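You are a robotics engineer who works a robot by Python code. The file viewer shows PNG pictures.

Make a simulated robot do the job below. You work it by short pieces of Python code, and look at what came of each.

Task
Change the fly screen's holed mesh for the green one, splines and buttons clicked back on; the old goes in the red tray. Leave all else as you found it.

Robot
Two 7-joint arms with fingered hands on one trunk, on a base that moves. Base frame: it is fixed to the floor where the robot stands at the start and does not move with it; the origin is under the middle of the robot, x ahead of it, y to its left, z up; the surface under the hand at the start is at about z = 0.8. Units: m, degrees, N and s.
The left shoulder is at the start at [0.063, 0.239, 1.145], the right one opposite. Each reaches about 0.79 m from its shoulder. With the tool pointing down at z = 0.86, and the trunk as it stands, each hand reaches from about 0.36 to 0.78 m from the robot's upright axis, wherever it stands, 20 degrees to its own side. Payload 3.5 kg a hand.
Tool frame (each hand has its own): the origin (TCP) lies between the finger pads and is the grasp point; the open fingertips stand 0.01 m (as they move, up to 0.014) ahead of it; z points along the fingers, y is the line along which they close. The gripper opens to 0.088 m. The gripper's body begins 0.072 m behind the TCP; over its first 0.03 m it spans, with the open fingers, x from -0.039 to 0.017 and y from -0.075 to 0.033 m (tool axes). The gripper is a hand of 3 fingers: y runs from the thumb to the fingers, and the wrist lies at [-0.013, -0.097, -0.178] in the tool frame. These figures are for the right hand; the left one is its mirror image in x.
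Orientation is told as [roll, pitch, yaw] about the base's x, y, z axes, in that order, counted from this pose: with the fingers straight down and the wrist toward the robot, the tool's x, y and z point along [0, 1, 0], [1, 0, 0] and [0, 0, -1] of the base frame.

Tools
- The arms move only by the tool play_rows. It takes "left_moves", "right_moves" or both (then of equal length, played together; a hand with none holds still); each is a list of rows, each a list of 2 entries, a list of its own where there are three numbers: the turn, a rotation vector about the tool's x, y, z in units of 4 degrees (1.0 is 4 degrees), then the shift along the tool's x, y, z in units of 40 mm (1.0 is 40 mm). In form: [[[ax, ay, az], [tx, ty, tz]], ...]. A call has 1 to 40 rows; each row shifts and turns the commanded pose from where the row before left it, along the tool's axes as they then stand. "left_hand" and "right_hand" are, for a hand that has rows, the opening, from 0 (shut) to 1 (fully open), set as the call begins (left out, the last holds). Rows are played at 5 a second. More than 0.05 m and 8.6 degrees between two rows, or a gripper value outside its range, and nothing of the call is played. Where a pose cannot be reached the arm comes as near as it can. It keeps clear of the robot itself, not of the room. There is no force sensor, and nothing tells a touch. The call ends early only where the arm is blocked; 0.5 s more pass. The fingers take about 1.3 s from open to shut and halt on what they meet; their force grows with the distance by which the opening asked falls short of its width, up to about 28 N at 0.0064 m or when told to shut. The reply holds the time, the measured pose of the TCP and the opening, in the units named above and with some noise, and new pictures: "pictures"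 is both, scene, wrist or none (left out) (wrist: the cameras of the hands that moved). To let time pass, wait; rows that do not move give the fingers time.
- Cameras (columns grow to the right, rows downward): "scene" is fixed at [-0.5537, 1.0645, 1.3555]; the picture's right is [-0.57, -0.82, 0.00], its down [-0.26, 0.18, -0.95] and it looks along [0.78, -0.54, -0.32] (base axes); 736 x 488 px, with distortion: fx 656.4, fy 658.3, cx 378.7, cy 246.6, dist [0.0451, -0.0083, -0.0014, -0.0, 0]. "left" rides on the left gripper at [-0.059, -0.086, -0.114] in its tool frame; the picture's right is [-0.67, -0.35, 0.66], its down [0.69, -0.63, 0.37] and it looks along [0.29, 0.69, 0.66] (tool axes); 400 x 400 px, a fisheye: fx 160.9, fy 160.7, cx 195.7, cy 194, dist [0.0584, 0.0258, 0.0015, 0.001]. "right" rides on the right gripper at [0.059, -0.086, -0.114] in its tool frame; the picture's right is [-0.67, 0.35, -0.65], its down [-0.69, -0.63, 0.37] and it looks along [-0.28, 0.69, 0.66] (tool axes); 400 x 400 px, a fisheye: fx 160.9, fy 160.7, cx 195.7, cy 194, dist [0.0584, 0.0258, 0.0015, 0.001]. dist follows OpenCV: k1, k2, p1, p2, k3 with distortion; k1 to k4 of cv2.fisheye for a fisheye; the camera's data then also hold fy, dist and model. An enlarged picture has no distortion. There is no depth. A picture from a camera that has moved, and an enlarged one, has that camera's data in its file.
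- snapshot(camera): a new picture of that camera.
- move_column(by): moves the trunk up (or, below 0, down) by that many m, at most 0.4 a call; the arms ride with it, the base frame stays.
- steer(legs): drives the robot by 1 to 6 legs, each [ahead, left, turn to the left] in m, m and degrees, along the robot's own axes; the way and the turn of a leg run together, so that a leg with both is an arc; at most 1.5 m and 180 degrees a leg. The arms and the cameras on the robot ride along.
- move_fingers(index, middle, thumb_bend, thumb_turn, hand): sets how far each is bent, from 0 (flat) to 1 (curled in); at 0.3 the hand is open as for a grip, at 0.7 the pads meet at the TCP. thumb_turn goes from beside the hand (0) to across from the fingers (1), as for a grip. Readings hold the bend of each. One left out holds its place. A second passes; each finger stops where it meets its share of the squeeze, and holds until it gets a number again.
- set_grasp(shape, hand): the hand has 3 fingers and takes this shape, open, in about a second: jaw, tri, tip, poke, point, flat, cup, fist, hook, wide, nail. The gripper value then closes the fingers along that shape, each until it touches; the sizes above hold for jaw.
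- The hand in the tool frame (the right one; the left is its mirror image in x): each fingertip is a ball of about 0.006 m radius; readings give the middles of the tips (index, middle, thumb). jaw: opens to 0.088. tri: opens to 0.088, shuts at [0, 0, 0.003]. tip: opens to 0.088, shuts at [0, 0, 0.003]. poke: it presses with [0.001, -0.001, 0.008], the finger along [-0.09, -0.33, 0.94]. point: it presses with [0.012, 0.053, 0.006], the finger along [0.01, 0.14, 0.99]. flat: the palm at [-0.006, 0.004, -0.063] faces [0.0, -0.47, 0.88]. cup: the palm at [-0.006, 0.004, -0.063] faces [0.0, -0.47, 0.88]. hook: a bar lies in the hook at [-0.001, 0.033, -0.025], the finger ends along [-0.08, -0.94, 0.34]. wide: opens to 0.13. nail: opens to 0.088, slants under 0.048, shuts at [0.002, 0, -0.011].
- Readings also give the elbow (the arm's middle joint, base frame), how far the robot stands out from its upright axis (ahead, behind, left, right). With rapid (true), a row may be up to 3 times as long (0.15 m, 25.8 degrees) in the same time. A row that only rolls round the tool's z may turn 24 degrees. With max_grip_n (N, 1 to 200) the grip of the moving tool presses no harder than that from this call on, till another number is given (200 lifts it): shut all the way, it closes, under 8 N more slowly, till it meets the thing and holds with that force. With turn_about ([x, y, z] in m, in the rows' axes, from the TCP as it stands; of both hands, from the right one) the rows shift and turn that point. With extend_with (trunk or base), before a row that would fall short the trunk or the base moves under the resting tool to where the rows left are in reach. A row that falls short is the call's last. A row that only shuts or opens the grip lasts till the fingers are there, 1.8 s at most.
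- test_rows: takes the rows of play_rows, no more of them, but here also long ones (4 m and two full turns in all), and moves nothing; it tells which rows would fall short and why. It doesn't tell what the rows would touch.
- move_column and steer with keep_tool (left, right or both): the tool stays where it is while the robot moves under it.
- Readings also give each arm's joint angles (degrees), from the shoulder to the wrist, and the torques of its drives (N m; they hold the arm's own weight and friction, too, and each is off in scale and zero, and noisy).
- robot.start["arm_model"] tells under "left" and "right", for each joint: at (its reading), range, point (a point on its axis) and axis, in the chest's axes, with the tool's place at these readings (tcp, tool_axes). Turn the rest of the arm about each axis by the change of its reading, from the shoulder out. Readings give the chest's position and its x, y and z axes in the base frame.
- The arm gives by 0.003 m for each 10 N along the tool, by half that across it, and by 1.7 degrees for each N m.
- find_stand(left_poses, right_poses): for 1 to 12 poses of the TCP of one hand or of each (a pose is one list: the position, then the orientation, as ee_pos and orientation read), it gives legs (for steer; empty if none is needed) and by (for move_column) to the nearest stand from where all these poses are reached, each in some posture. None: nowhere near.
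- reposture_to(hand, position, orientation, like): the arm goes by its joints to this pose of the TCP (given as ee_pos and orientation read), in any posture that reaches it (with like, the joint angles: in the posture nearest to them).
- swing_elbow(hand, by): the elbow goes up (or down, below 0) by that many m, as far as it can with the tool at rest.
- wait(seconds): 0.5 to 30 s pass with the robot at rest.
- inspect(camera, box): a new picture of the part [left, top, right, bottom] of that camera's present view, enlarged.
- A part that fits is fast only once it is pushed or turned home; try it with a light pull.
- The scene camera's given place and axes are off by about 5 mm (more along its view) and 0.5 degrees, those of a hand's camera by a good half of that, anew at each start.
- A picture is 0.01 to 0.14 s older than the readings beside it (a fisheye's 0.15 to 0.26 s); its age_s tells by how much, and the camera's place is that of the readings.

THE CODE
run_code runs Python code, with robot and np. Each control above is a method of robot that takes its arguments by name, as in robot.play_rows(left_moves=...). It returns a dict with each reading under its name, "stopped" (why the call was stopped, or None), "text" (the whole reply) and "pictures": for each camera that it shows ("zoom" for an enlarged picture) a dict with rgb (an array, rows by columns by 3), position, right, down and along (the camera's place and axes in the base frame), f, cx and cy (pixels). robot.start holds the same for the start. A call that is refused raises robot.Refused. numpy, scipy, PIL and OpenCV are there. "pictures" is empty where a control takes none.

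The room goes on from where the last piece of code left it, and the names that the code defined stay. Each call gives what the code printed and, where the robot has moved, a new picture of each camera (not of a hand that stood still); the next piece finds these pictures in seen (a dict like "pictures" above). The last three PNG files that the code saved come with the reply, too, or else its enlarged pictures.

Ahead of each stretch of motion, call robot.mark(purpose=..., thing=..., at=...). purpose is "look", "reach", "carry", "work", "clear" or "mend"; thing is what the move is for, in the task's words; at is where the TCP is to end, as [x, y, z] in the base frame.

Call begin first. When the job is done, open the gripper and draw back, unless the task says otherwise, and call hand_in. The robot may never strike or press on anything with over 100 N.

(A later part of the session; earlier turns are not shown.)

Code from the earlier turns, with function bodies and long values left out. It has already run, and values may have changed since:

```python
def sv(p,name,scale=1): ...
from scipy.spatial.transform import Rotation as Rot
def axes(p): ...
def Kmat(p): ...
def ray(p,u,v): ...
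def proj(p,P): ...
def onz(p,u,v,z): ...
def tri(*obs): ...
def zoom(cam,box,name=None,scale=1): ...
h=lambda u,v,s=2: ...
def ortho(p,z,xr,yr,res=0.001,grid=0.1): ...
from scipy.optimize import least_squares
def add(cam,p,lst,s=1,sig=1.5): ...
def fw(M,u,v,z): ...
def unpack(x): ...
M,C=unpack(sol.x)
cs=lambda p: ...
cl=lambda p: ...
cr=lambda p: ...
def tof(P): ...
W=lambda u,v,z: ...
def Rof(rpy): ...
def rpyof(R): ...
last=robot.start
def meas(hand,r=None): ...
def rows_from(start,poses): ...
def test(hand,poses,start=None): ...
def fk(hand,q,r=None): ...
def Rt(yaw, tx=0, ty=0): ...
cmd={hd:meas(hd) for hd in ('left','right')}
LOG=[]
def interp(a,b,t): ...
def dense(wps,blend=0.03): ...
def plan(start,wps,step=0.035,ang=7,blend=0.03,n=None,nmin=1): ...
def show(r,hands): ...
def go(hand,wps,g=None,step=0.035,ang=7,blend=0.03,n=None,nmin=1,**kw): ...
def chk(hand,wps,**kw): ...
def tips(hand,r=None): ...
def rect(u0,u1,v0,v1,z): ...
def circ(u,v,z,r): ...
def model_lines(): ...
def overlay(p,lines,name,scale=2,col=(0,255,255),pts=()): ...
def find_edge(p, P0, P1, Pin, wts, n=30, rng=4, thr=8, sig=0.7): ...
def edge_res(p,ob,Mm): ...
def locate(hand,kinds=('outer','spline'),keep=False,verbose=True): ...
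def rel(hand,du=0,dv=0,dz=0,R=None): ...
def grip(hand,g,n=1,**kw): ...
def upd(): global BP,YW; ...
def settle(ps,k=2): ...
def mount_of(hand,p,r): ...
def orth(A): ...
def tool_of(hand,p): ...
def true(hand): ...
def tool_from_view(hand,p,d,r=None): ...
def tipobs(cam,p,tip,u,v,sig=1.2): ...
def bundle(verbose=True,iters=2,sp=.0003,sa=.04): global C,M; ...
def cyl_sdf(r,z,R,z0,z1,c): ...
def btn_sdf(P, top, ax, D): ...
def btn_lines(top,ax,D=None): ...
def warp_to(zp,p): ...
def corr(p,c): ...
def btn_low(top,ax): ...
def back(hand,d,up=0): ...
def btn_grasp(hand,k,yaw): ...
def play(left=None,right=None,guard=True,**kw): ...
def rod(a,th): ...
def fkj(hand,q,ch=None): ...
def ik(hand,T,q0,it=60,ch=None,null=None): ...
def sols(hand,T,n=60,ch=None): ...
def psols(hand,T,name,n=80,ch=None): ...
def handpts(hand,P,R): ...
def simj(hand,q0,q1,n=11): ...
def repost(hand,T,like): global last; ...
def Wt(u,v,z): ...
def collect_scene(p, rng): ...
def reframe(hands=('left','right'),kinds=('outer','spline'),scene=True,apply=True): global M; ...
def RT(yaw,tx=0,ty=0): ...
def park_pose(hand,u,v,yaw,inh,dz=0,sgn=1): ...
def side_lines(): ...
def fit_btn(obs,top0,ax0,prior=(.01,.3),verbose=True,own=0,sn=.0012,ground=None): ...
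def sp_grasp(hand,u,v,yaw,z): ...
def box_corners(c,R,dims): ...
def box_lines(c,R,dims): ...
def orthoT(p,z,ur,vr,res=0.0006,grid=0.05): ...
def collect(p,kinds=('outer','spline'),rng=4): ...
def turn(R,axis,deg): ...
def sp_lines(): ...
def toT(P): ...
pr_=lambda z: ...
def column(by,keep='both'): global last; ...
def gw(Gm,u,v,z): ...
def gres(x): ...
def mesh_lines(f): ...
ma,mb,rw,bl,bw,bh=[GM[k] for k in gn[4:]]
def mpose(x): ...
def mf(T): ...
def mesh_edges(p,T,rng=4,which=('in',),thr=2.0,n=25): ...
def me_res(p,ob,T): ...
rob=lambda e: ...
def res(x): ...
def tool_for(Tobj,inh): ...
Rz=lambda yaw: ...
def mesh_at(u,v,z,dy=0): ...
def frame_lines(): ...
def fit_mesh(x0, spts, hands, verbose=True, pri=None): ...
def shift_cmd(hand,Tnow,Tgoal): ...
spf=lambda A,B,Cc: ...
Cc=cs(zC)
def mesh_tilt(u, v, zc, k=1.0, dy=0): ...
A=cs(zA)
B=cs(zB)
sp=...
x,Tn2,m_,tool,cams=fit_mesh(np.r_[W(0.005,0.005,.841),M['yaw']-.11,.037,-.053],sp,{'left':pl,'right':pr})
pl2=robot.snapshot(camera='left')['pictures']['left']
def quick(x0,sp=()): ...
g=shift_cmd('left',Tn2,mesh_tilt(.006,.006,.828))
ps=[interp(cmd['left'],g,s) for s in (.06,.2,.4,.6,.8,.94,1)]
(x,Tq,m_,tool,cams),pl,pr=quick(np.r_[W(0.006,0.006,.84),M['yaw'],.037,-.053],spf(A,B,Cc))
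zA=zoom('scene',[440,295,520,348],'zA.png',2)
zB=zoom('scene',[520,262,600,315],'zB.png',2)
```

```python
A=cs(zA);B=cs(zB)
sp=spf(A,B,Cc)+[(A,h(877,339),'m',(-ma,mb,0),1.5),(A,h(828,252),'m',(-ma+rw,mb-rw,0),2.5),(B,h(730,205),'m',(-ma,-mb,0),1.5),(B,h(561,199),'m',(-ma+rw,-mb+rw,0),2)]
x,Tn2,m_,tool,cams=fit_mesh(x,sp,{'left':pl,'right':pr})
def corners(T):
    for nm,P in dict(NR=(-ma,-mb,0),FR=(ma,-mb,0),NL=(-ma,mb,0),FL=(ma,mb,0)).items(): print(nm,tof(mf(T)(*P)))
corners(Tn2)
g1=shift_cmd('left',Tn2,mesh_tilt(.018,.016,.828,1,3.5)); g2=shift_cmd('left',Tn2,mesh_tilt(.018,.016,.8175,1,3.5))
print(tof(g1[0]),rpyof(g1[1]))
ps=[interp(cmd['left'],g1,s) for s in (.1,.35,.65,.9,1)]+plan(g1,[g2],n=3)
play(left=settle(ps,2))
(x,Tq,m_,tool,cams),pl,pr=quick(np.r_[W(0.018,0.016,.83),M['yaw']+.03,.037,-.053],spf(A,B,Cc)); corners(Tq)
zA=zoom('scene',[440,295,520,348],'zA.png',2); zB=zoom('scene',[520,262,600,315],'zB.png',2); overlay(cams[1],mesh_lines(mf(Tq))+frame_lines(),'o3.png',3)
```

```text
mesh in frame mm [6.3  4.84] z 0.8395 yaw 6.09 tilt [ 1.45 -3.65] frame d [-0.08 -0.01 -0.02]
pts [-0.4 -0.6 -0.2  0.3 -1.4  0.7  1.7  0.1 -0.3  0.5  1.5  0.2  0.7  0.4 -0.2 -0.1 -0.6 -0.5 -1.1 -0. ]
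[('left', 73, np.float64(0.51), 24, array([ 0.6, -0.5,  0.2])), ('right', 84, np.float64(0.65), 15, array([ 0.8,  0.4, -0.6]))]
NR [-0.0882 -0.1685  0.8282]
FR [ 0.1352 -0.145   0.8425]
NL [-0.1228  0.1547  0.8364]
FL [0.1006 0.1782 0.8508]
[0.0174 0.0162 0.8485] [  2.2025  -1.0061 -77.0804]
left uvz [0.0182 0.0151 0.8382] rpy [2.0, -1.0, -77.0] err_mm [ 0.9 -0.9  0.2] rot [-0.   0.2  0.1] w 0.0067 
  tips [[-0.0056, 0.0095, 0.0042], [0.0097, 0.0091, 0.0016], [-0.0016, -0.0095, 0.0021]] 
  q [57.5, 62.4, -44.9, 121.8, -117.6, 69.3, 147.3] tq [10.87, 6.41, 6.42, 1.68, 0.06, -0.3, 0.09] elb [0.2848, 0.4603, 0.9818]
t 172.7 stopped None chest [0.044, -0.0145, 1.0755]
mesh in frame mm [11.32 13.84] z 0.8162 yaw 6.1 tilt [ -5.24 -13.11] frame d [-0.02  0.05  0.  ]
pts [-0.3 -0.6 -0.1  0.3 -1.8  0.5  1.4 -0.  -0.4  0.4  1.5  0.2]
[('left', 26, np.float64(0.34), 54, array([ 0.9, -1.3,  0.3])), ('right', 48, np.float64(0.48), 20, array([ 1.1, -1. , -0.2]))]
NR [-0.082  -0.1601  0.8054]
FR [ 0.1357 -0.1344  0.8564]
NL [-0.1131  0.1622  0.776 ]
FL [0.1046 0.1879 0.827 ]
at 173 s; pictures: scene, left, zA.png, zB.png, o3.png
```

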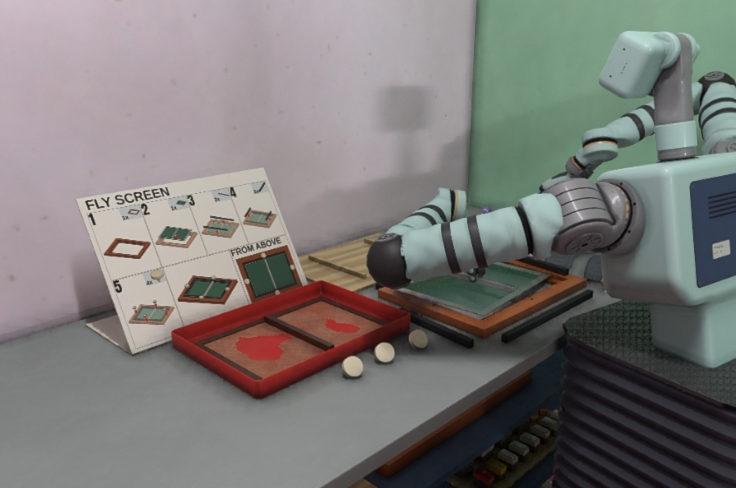

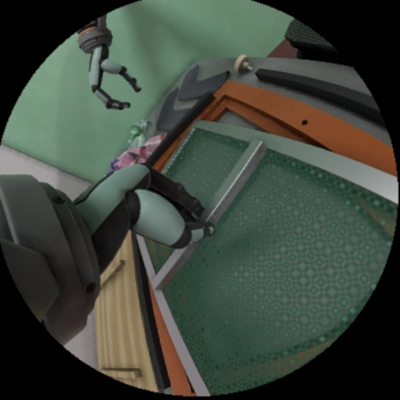

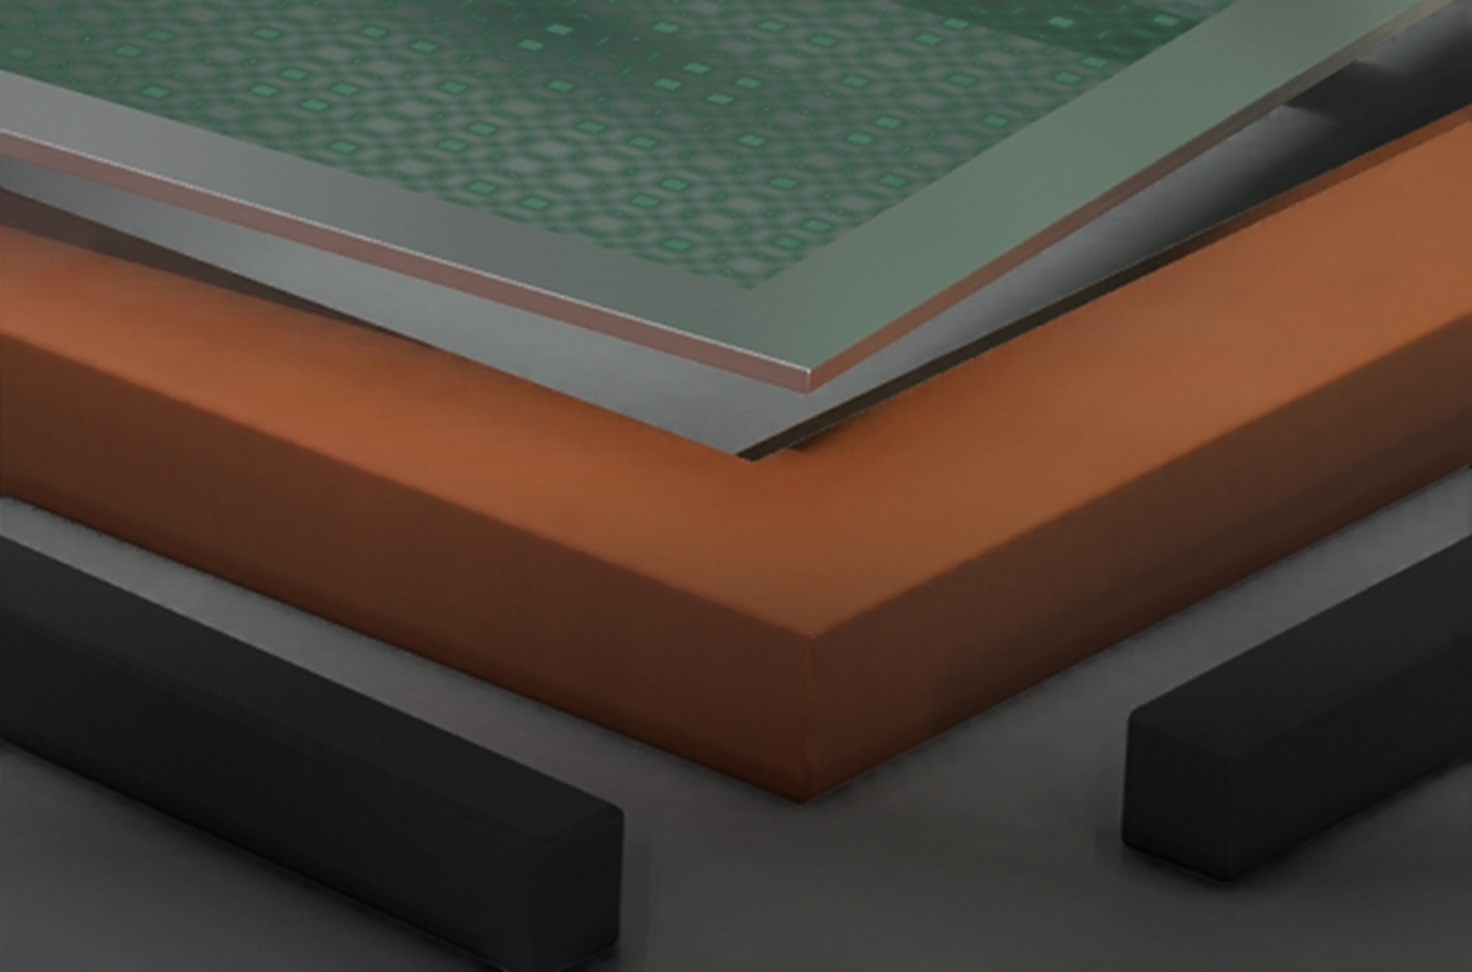

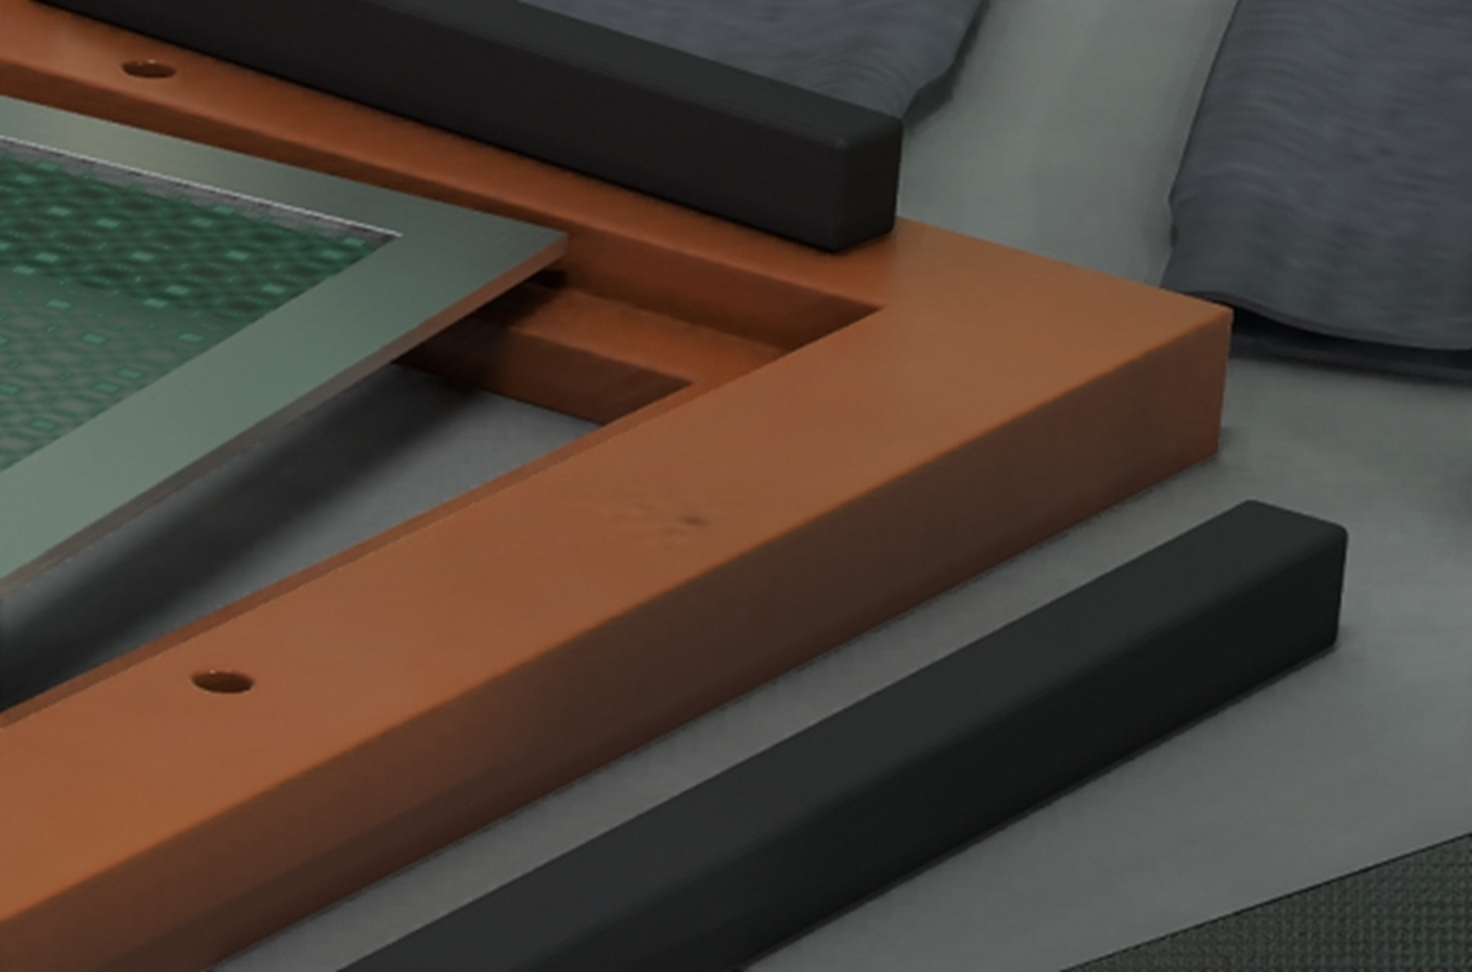

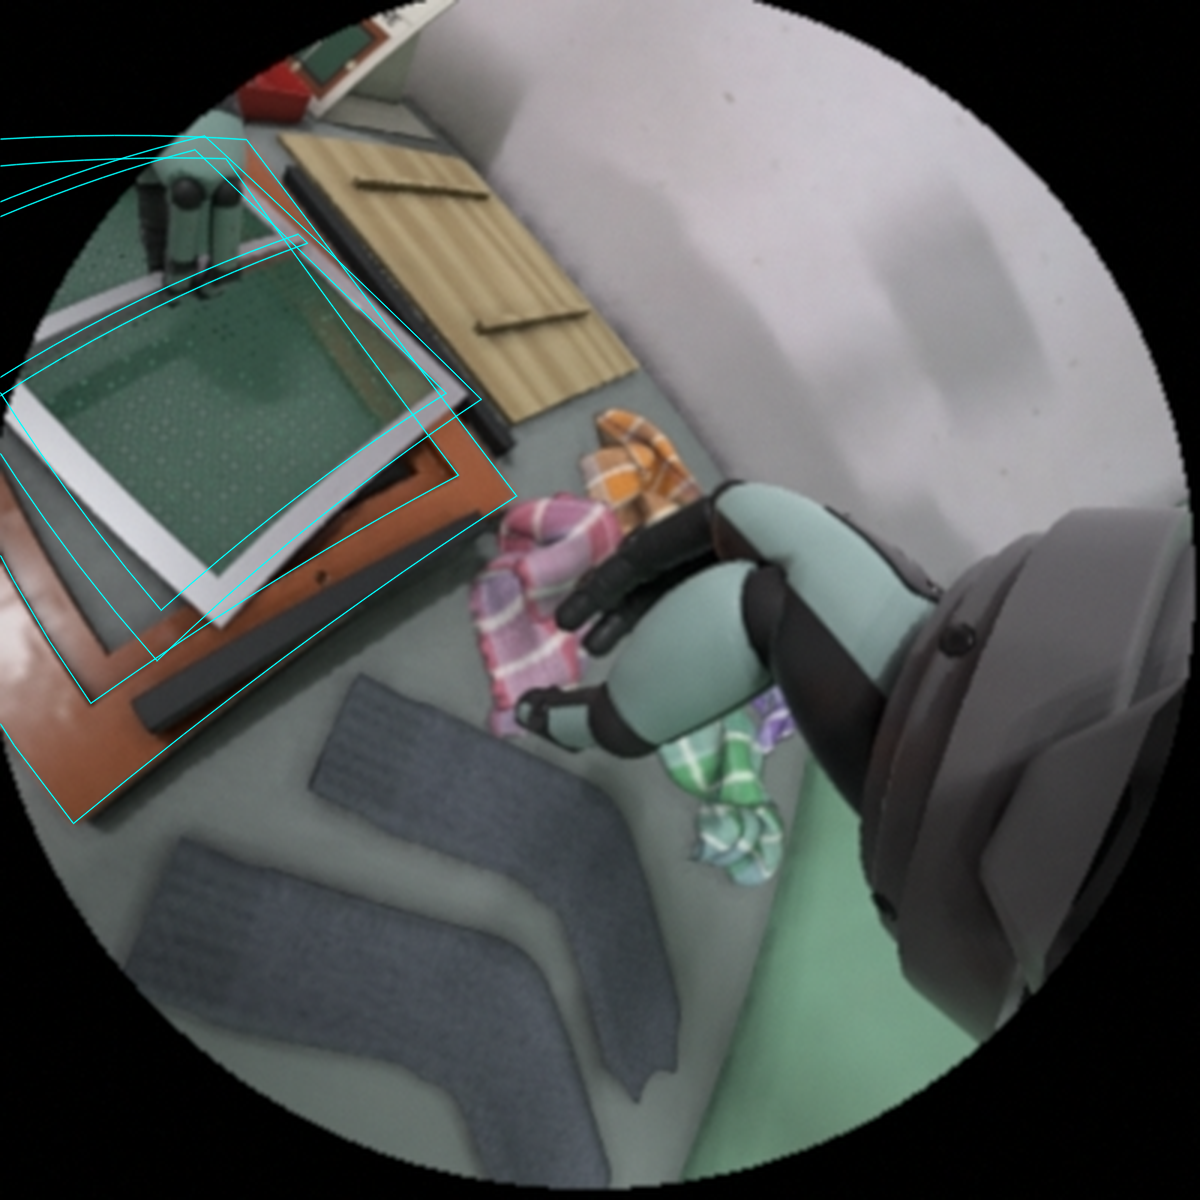

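```python
A=cs(zA);B=cs(zB)
sp=spf(A,B,Cc)+[(A,h(809,370),'m',(-ma,mb,0),1.5),(A,h(752,290),'m',(-ma+rw,mb-rw,0),2.5),(B,h(567,234),'m',(-ma,-mb,0),1.5),(B,h(403,236),'m',(-ma+rw,-mb+rw,0),2)]
# scene only, with the centre tied to the hand
Tt=true('left'); cen=Tt[0]+Tt[1]@np.array([0,-.002,.007])
def res(x):
    f=mf(mpose(x)); return np.r_[np.concatenate([(proj(p_,f(*P))[0]-np.array(uv))/s for p_,uv,k,P,s in sp if k=='m']),(x[:3]-cen)/.002]
r_=least_squares(res,np.r_[cen,M['yaw']+.15,.03,-.05],x_scale=.001); xs=r_.x
print('scene',tof(xs[:3]),np.degrees(xs[3]-M['yaw']),np.degrees(xs[4:]),np.round(r_.fun,1)); corners(mpose(xs))
for hd,p_ in (('left',pl),('right',pr)):
    xx=xs.copy(); xx[3]+=np.radians(3)
    x,Tq,m_,tool,cams=fit_mesh(xx,spf(A,B,Cc),{hd:p_}); print(hd,p_.get('age_s')); overlay(cams[0],mesh_lines(mf(Tq))+frame_lines(),'o_%s.png'%hd,2)
print(zA.get('age_s'),zB.get('age_s'), seen['scene'].get('age_s'))
print(last['text'])
```

```text
scene [0.0168 0.0165 0.8304] 8.420211073406362 [ 2.11   -1.5024] [ 0.2  0.2 -0.5 -0.4  0.5  0.1 -0.8 -0.2 -0.5 -0.4 -0.2]
NR [-0.0707 -0.1606  0.8215]
FR [ 0.1519 -0.1278  0.8274]
NL [-0.1184  0.1608  0.8334]
FL [0.1042 0.1936 0.8393]
mesh in frame mm [14.78 19.9 ] z 0.83 yaw 15.8 tilt [ 1.34 -0.69] frame d [ 0.03 -0.   -0.  ]
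pts [-0.4 -0.7 -0.1  0.2 -1.8  0.5  1.4 -0.1 -0.4  0.4  1.5  0.1]
[('left', 91, np.float64(0.1), 50, array([ 0.9, -1. ,  0.1]))]
left 0.246
mesh in frame mm [16.94 17.42] z 0.8262 yaw 13.95 tilt [ 0.96 -1.12] frame d [-0.05  0.02 -0.01]
pts [-0.3 -0.6 -0.1  0.3 -1.6  0.6  1.5 -0.  -0.3  0.5  1.5  0.2]
[('right', 81, np.float64(0.08), 20, array([ 1. , -0.7,  0. ]))]
right 0.204
0.04 0.04 0.04
time: 172.7
left_ee_pos: [0.4493, 0.0995, 0.8382]
left_orientation: [2.0, -1.0, -77.0]
left_width: 0.0067
left_shape: jaw
left_bend: [0.66, 0.69, 0.65, 1.0]
left_fingertips: [[-0.0056, 0.0095, 0.0042], [0.0097, 0.0091, 0.0016], [-0.0016, -0.0095, 0.0021]]
left_joint angles: [57.5, 62.4, -44.9, 121.8, -117.6, 69.3, 147.3]
left_joint torques: [10.87, 6.41, 6.42, 1.68, 0.06, -0.3, 0.09]
left_elbow: [0.2848, 0.4603, 0.9818]
right_ee_pos: [0.4781, -0.1739, 0.9293]
right_orientation: [0.1, 0.3, 20.1]
right_width: 0.0234
right_shape: jaw
right_bend: [0.59, 0.59, 0.59, 1.0]
right_fingertips: [[0.0051, 0.0186, 0.004], [-0.0087, 0.0179, 0.0028], [-0.0005, -0.0195, 0.002]]
right_joint angles: [131.0, 78.3, -115.9, 132.6, -128.9, 54.6, -121.8]
right_joint torques: [9.7, -0.59, 4.81, -1.85, -0.18, -0.15, 0.12]
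right_elbow: [0.2713, -0.4405, 1.225]
left joints allow a turn about the tool's z of: [360.0, -30.0]
trunk travel left (down, up): [-0.156, 0.299]
robot x, y, heading: [-0.0008, -0.0002, -0.0]
stands out: [0.531, 0.233, 0.515, 0.531]
chest position: [0.044, -0.0145, 1.0755]
chest axes: [[0.9715, 0.0031, -0.237], [0.0, 0.9999, 0.013], [0.2371, -0.0126, 0.9714]]
at 173 s; pictures: o_left.png, o_right.png
```

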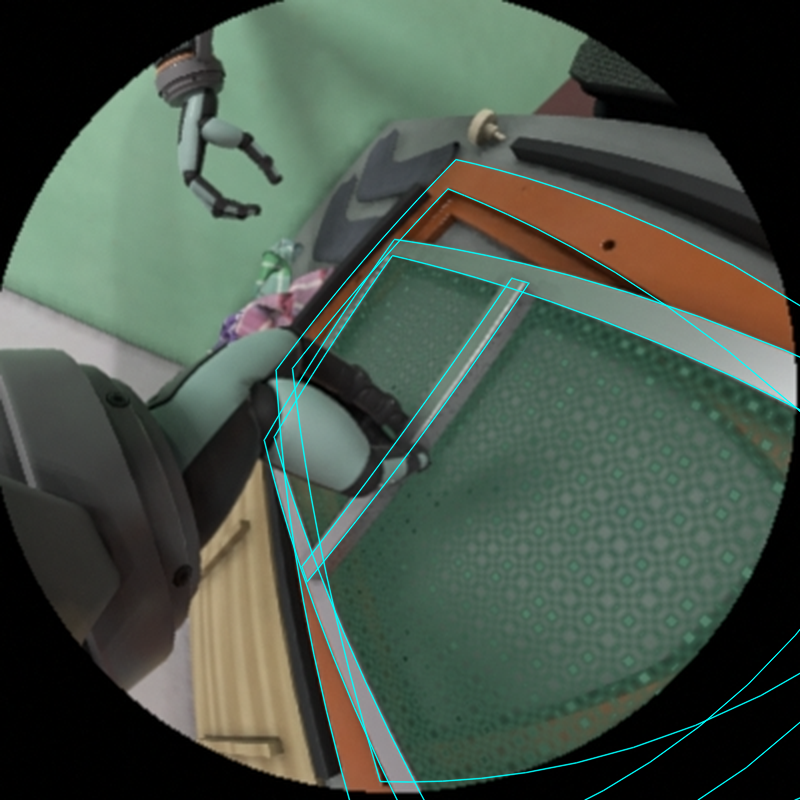

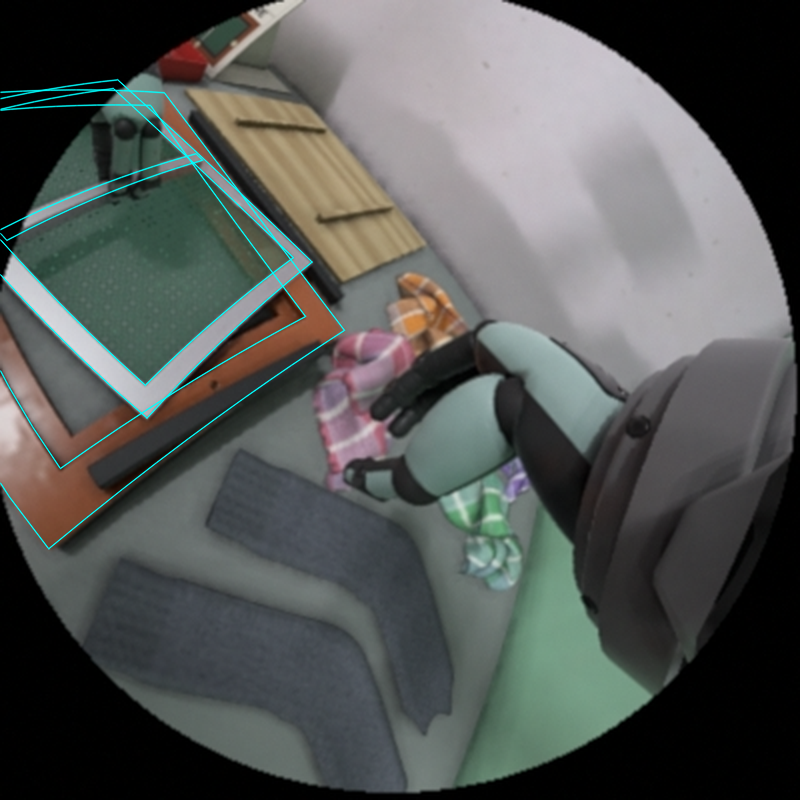

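```python
Tn2=mpose(xs)
def mesh_pose(u,v,z,rx,ry,dy): return (W(u,v,z),Rz(M['yaw']+np.radians(dy))@Rot.from_rotvec(np.radians([rx,ry,0])).as_matrix())
# the hand's own turn is what is steered; the mesh's swing is left out
Tn0=mesh_pose(*tof(xs[:3]),2.11,-1.5,3.65)
g1=shift_cmd('left',Tn0,mesh_pose(.016,.015,.8275,2.1,-2.3,3.0)); g2=shift_cmd('left',Tn0,mesh_pose(-.0005,-.0005,.827,2.1,-2.3,-.5))
print(tof(g1[0]),tof(g2[0]),rpyof(g2[1]))
ps=[g1,g1]+plan(g1,[g2],n=7)
play(left=settle(ps,3),lg=0.06,max_grip_n=200)
(x,Tq,m_,tool,cams),pl,pr=quick(np.r_[W(0.0,0.0,.827),M['yaw'],.037,-.04],spf(A,B,Cc)); corners(Tq)
zA=zoom('scene',[440,295,520,348],'zA.png',2); zB=zoom('scene',[520,262,600,315],'zB.png',2); overlay(cams[1],mesh_lines(mf(Tq))+frame_lines(),'o3.png',3)
```

```text
[0.0166 0.0147 0.8351] [ 0.     -0.0009  0.8346] [  3.0024  -1.0148 -81.2594]
left uvz [-0.0005 -0.0029  0.8345] rpy [2.8, -1.0, -81.4] err_mm [-0.2 -2.1 -0.1] rot [-0.   0.2 -0.1] w 0.0076 
  tips [[-0.0053, 0.0074, 0.0038], [0.0086, 0.0094, 0.0021], [-0.0003, -0.0106, 0.0022]] 
  q [58.7, 60.0, -47.0, 123.5, -119.5, 69.9, 146.8] tq [10.69, 5.78, 6.46, 1.8, 0.16, -0.39, 0.05] elb [0.2928, 0.4502, 0.9767]
t 175.6 stopped None chest [0.0441, -0.0146, 1.0755]
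mesh in frame mm [-0.74  0.94] z 0.8257 yaw -0.41 tilt [ 2.62 -1.97] frame d [ 0.07 -0.07 -0.01]
pts [-0.4 -0.8 -0.2  0.2 -1.7  0.5  1.5 -0.1 -0.4  0.3  1.5  0.1]
[('left', 91, np.float64(0.09), 50, array([ 1.4, -1.5,  0.3])), ('right', 87, np.float64(0.01), 31, array([ 0.7, -1.3, -0.6]))]
NR [-0.1142 -0.1606  0.8144]
FR [ 0.1107 -0.1624  0.8221]
NL [-0.1121  0.1642  0.8293]
FL [0.1129 0.1623 0.837 ]
at 176 s; pictures: scene, left, zA.png, zB.png, o3.png
```

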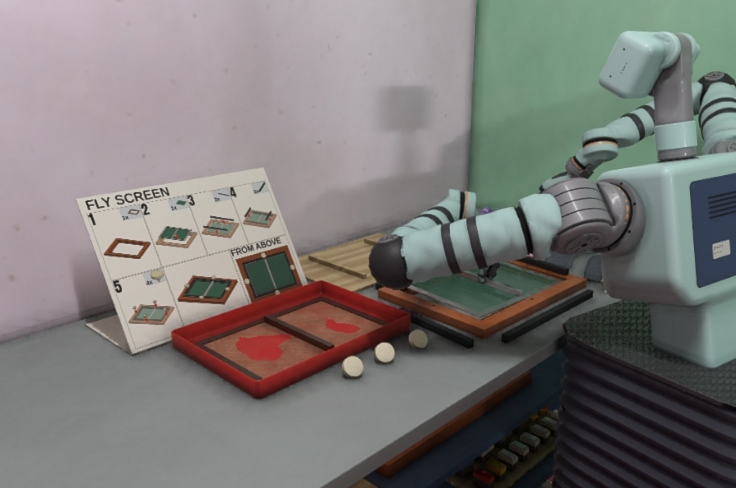

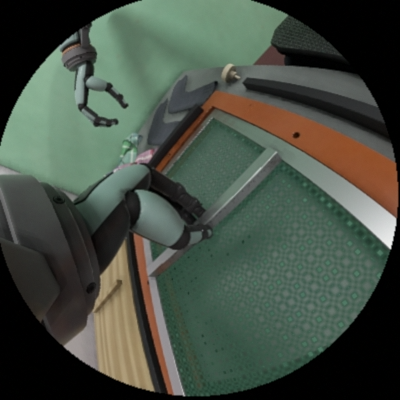

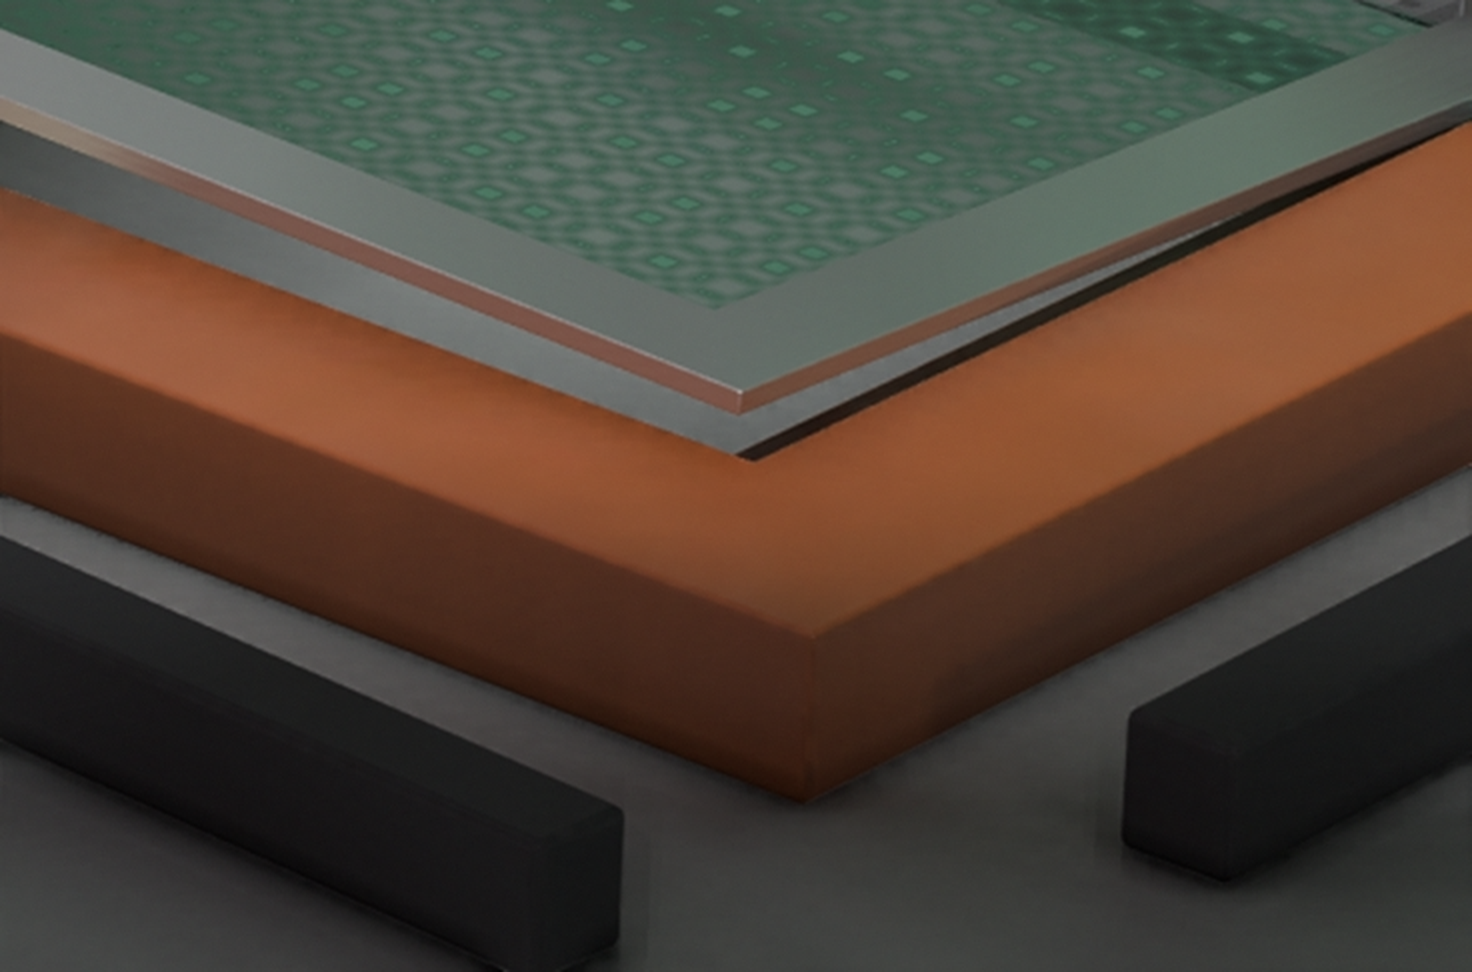

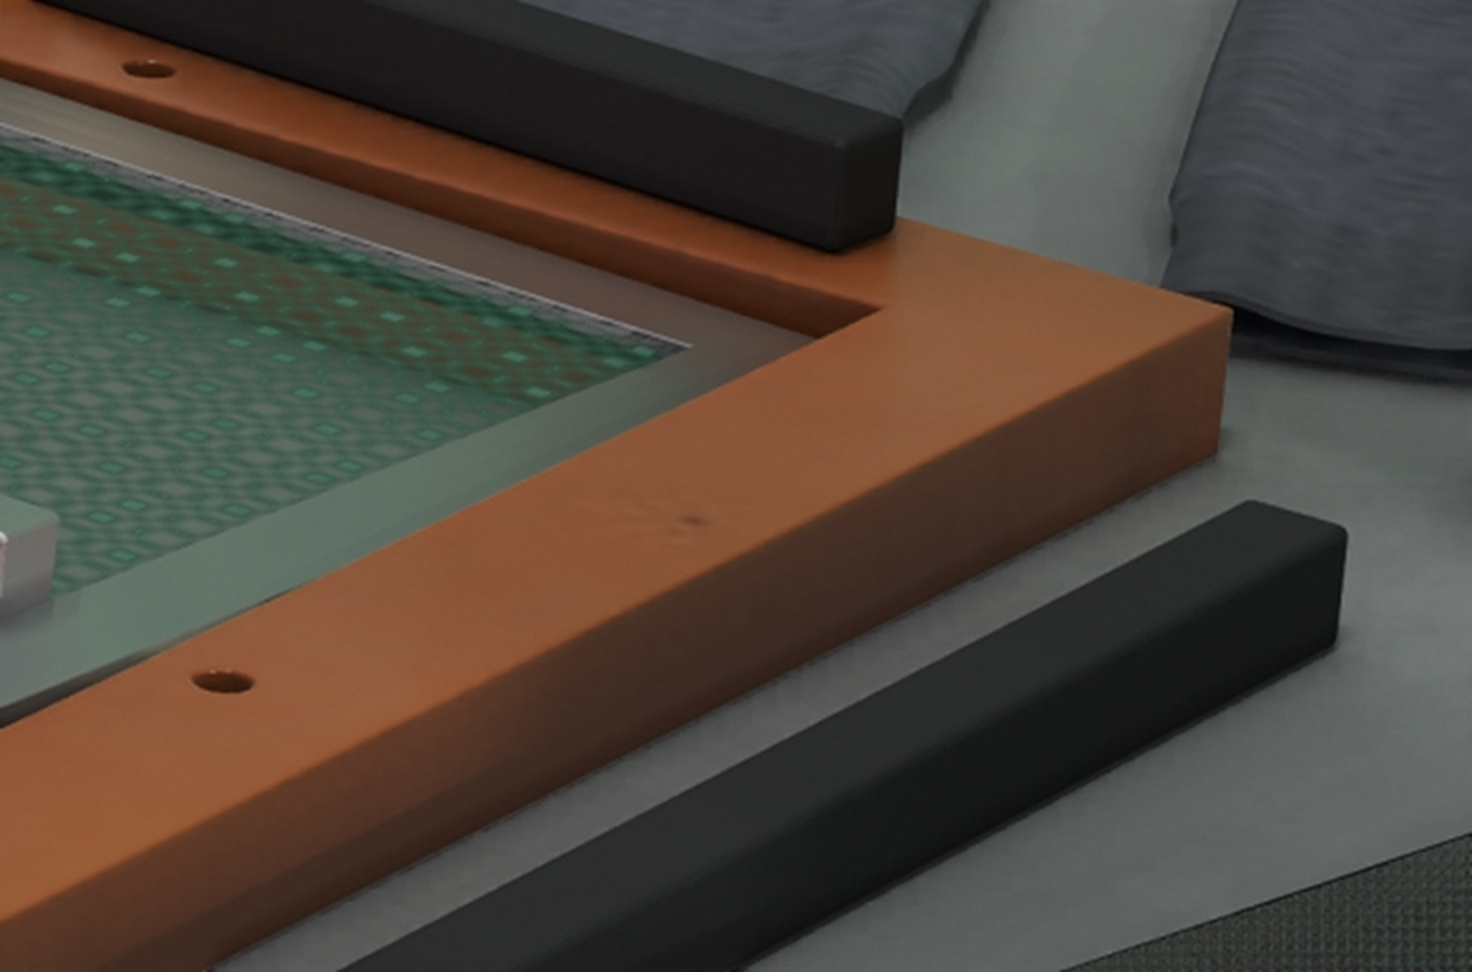

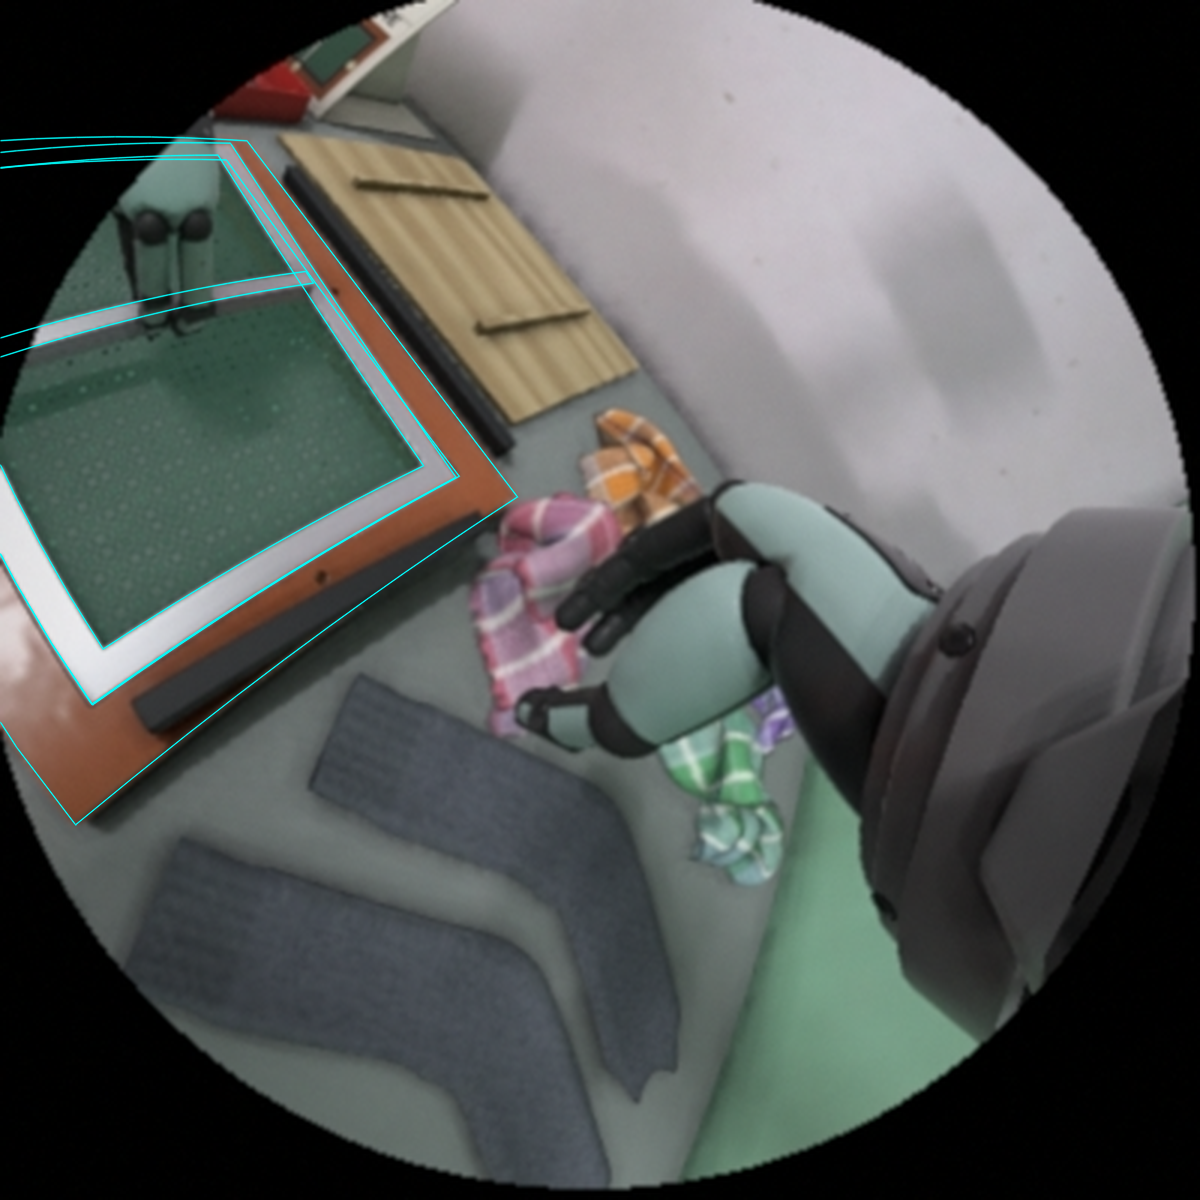

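```python
A=cs(zA);B=cs(zB)
sp=spf(A,B,Cc)+[(A,h(740,392),'m',(-ma,mb,0),1.5),(A,h(714,311),'m',(-ma+rw,mb-rw,0),2.5),(B,h(692,346),'m',(-ma+rw,-mb+rw,0),2),(B,h(57,515),'m',(-bl,-bw,bh),2.5)]
x,Tn2,m_,tool,cams=fit_mesh(x,sp,{'left':pl,'right':pr}); corners(Tn2)
g1=shift_cmd('left',Tn2,mesh_pose(-.0003,-.0012,.8235,2.2,-.6,0)); g2=shift_cmd('left',Tn2,mesh_pose(-.0003,-.0012,.8165,0.2,0,0))
print(tof(cmd['left'][0]),tof(g1[0]),tof(g2[0]),rpyof(g2[1]))
```

```text
mesh in frame mm [-0.41  0.71] z 0.8262 yaw -0.39 tilt [ 2.44 -1.62] frame d [ 0.03 -0.04 -0.01]
pts [-0.4 -0.7 -0.2  0.2 -1.6  0.5  1.5 -0.1 -0.4  0.4  1.5  0.1  0.1 -0.2 -0.2 -0.5 -0.4  1.2  0.2  0.4]
[('left', 88, np.float64(0.1), 53, array([ 1. , -2.1,  1.1])), ('right', 87, np.float64(0.1), 31, array([ 0.7, -1.6, -0.3]))]
NR [-0.1139 -0.1609  0.8161]
FR [ 0.1111 -0.1626  0.8225]
NL [-0.1118  0.1639  0.8299]
FL [0.1131 0.1622 0.8363]
[ 0.     -0.0009  0.8346] [ 0.0003 -0.0027  0.8319] [ 0.0004 -0.0024  0.8249] [  1.384   -3.2563 -80.796 ]
at 176 s; pictures: none, as the robot has not moved
```

```python
robot.mark(purpose='carry',thing='green mesh, into the recess',at=[float(v) for v in g2[0]])
ps=plan(cmd['left'],[g1],n=3)+plan(g1,[g2],n=5)
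play(left=settle(ps,2))
(x,Tq,m_,tool,cams),pl,pr=quick(np.r_[W(0.0,0.0,.8165),M['yaw'],0,0],spf(A,B,Cc)); corners(Tq)
zA=zoom('scene',[440,295,520,348],'zA.png',2); zB=zoom('scene',[520,262,600,315],'zB.png',2); zC=zoom('scene',[385,270,465,323],'zC.png',2)
```

```text
left uvz [-0.0005 -0.0032  0.8241] rpy [1.4, -3.1, -80.8] err_mm [-0.8 -1.  -0.8] rot [ 0.2  0.  -0. ] w 0.0074 
  tips [[-0.0053, 0.0074, 0.0038], [0.0097, 0.0088, 0.0032], [-0.0003, -0.0106, 0.0022]] 
  q [56.1, 59.3, -46.2, 122.1, -118.1, 67.6, 145.7] tq [11.16, 5.67, 6.73, 2.0, 0.06, -0.44, 0.04] elb [0.2886, 0.4511, 0.9687]
t 177.7 stopped None chest [0.044, -0.0145, 1.0755]
mesh in frame mm [-0.65 -0.72] z 0.8158 yaw 0.06 tilt [ 0.04 -0.12] frame d [ 0.04 -0.02  0.  ]
pts [-0.3 -0.7 -0.1  0.2 -1.8  0.5  1.4 -0.1 -0.4  0.4  1.5  0.1]
[('left', 89, np.float64(0.1), 52, array([ 0.7, -1.3,  0.2])), ('right', 89, np.float64(0.02), 31, array([ 0.7, -1.4, -0.8]))]
NR [-0.113  -0.1634  0.8154]
FR [ 0.1121 -0.1632  0.8159]
NL [-0.1133  0.1617  0.8157]
FL [0.1117 0.1619 0.8161]
at 178 s; pictures: scene, left, zA.png, zB.png, zC.png
```

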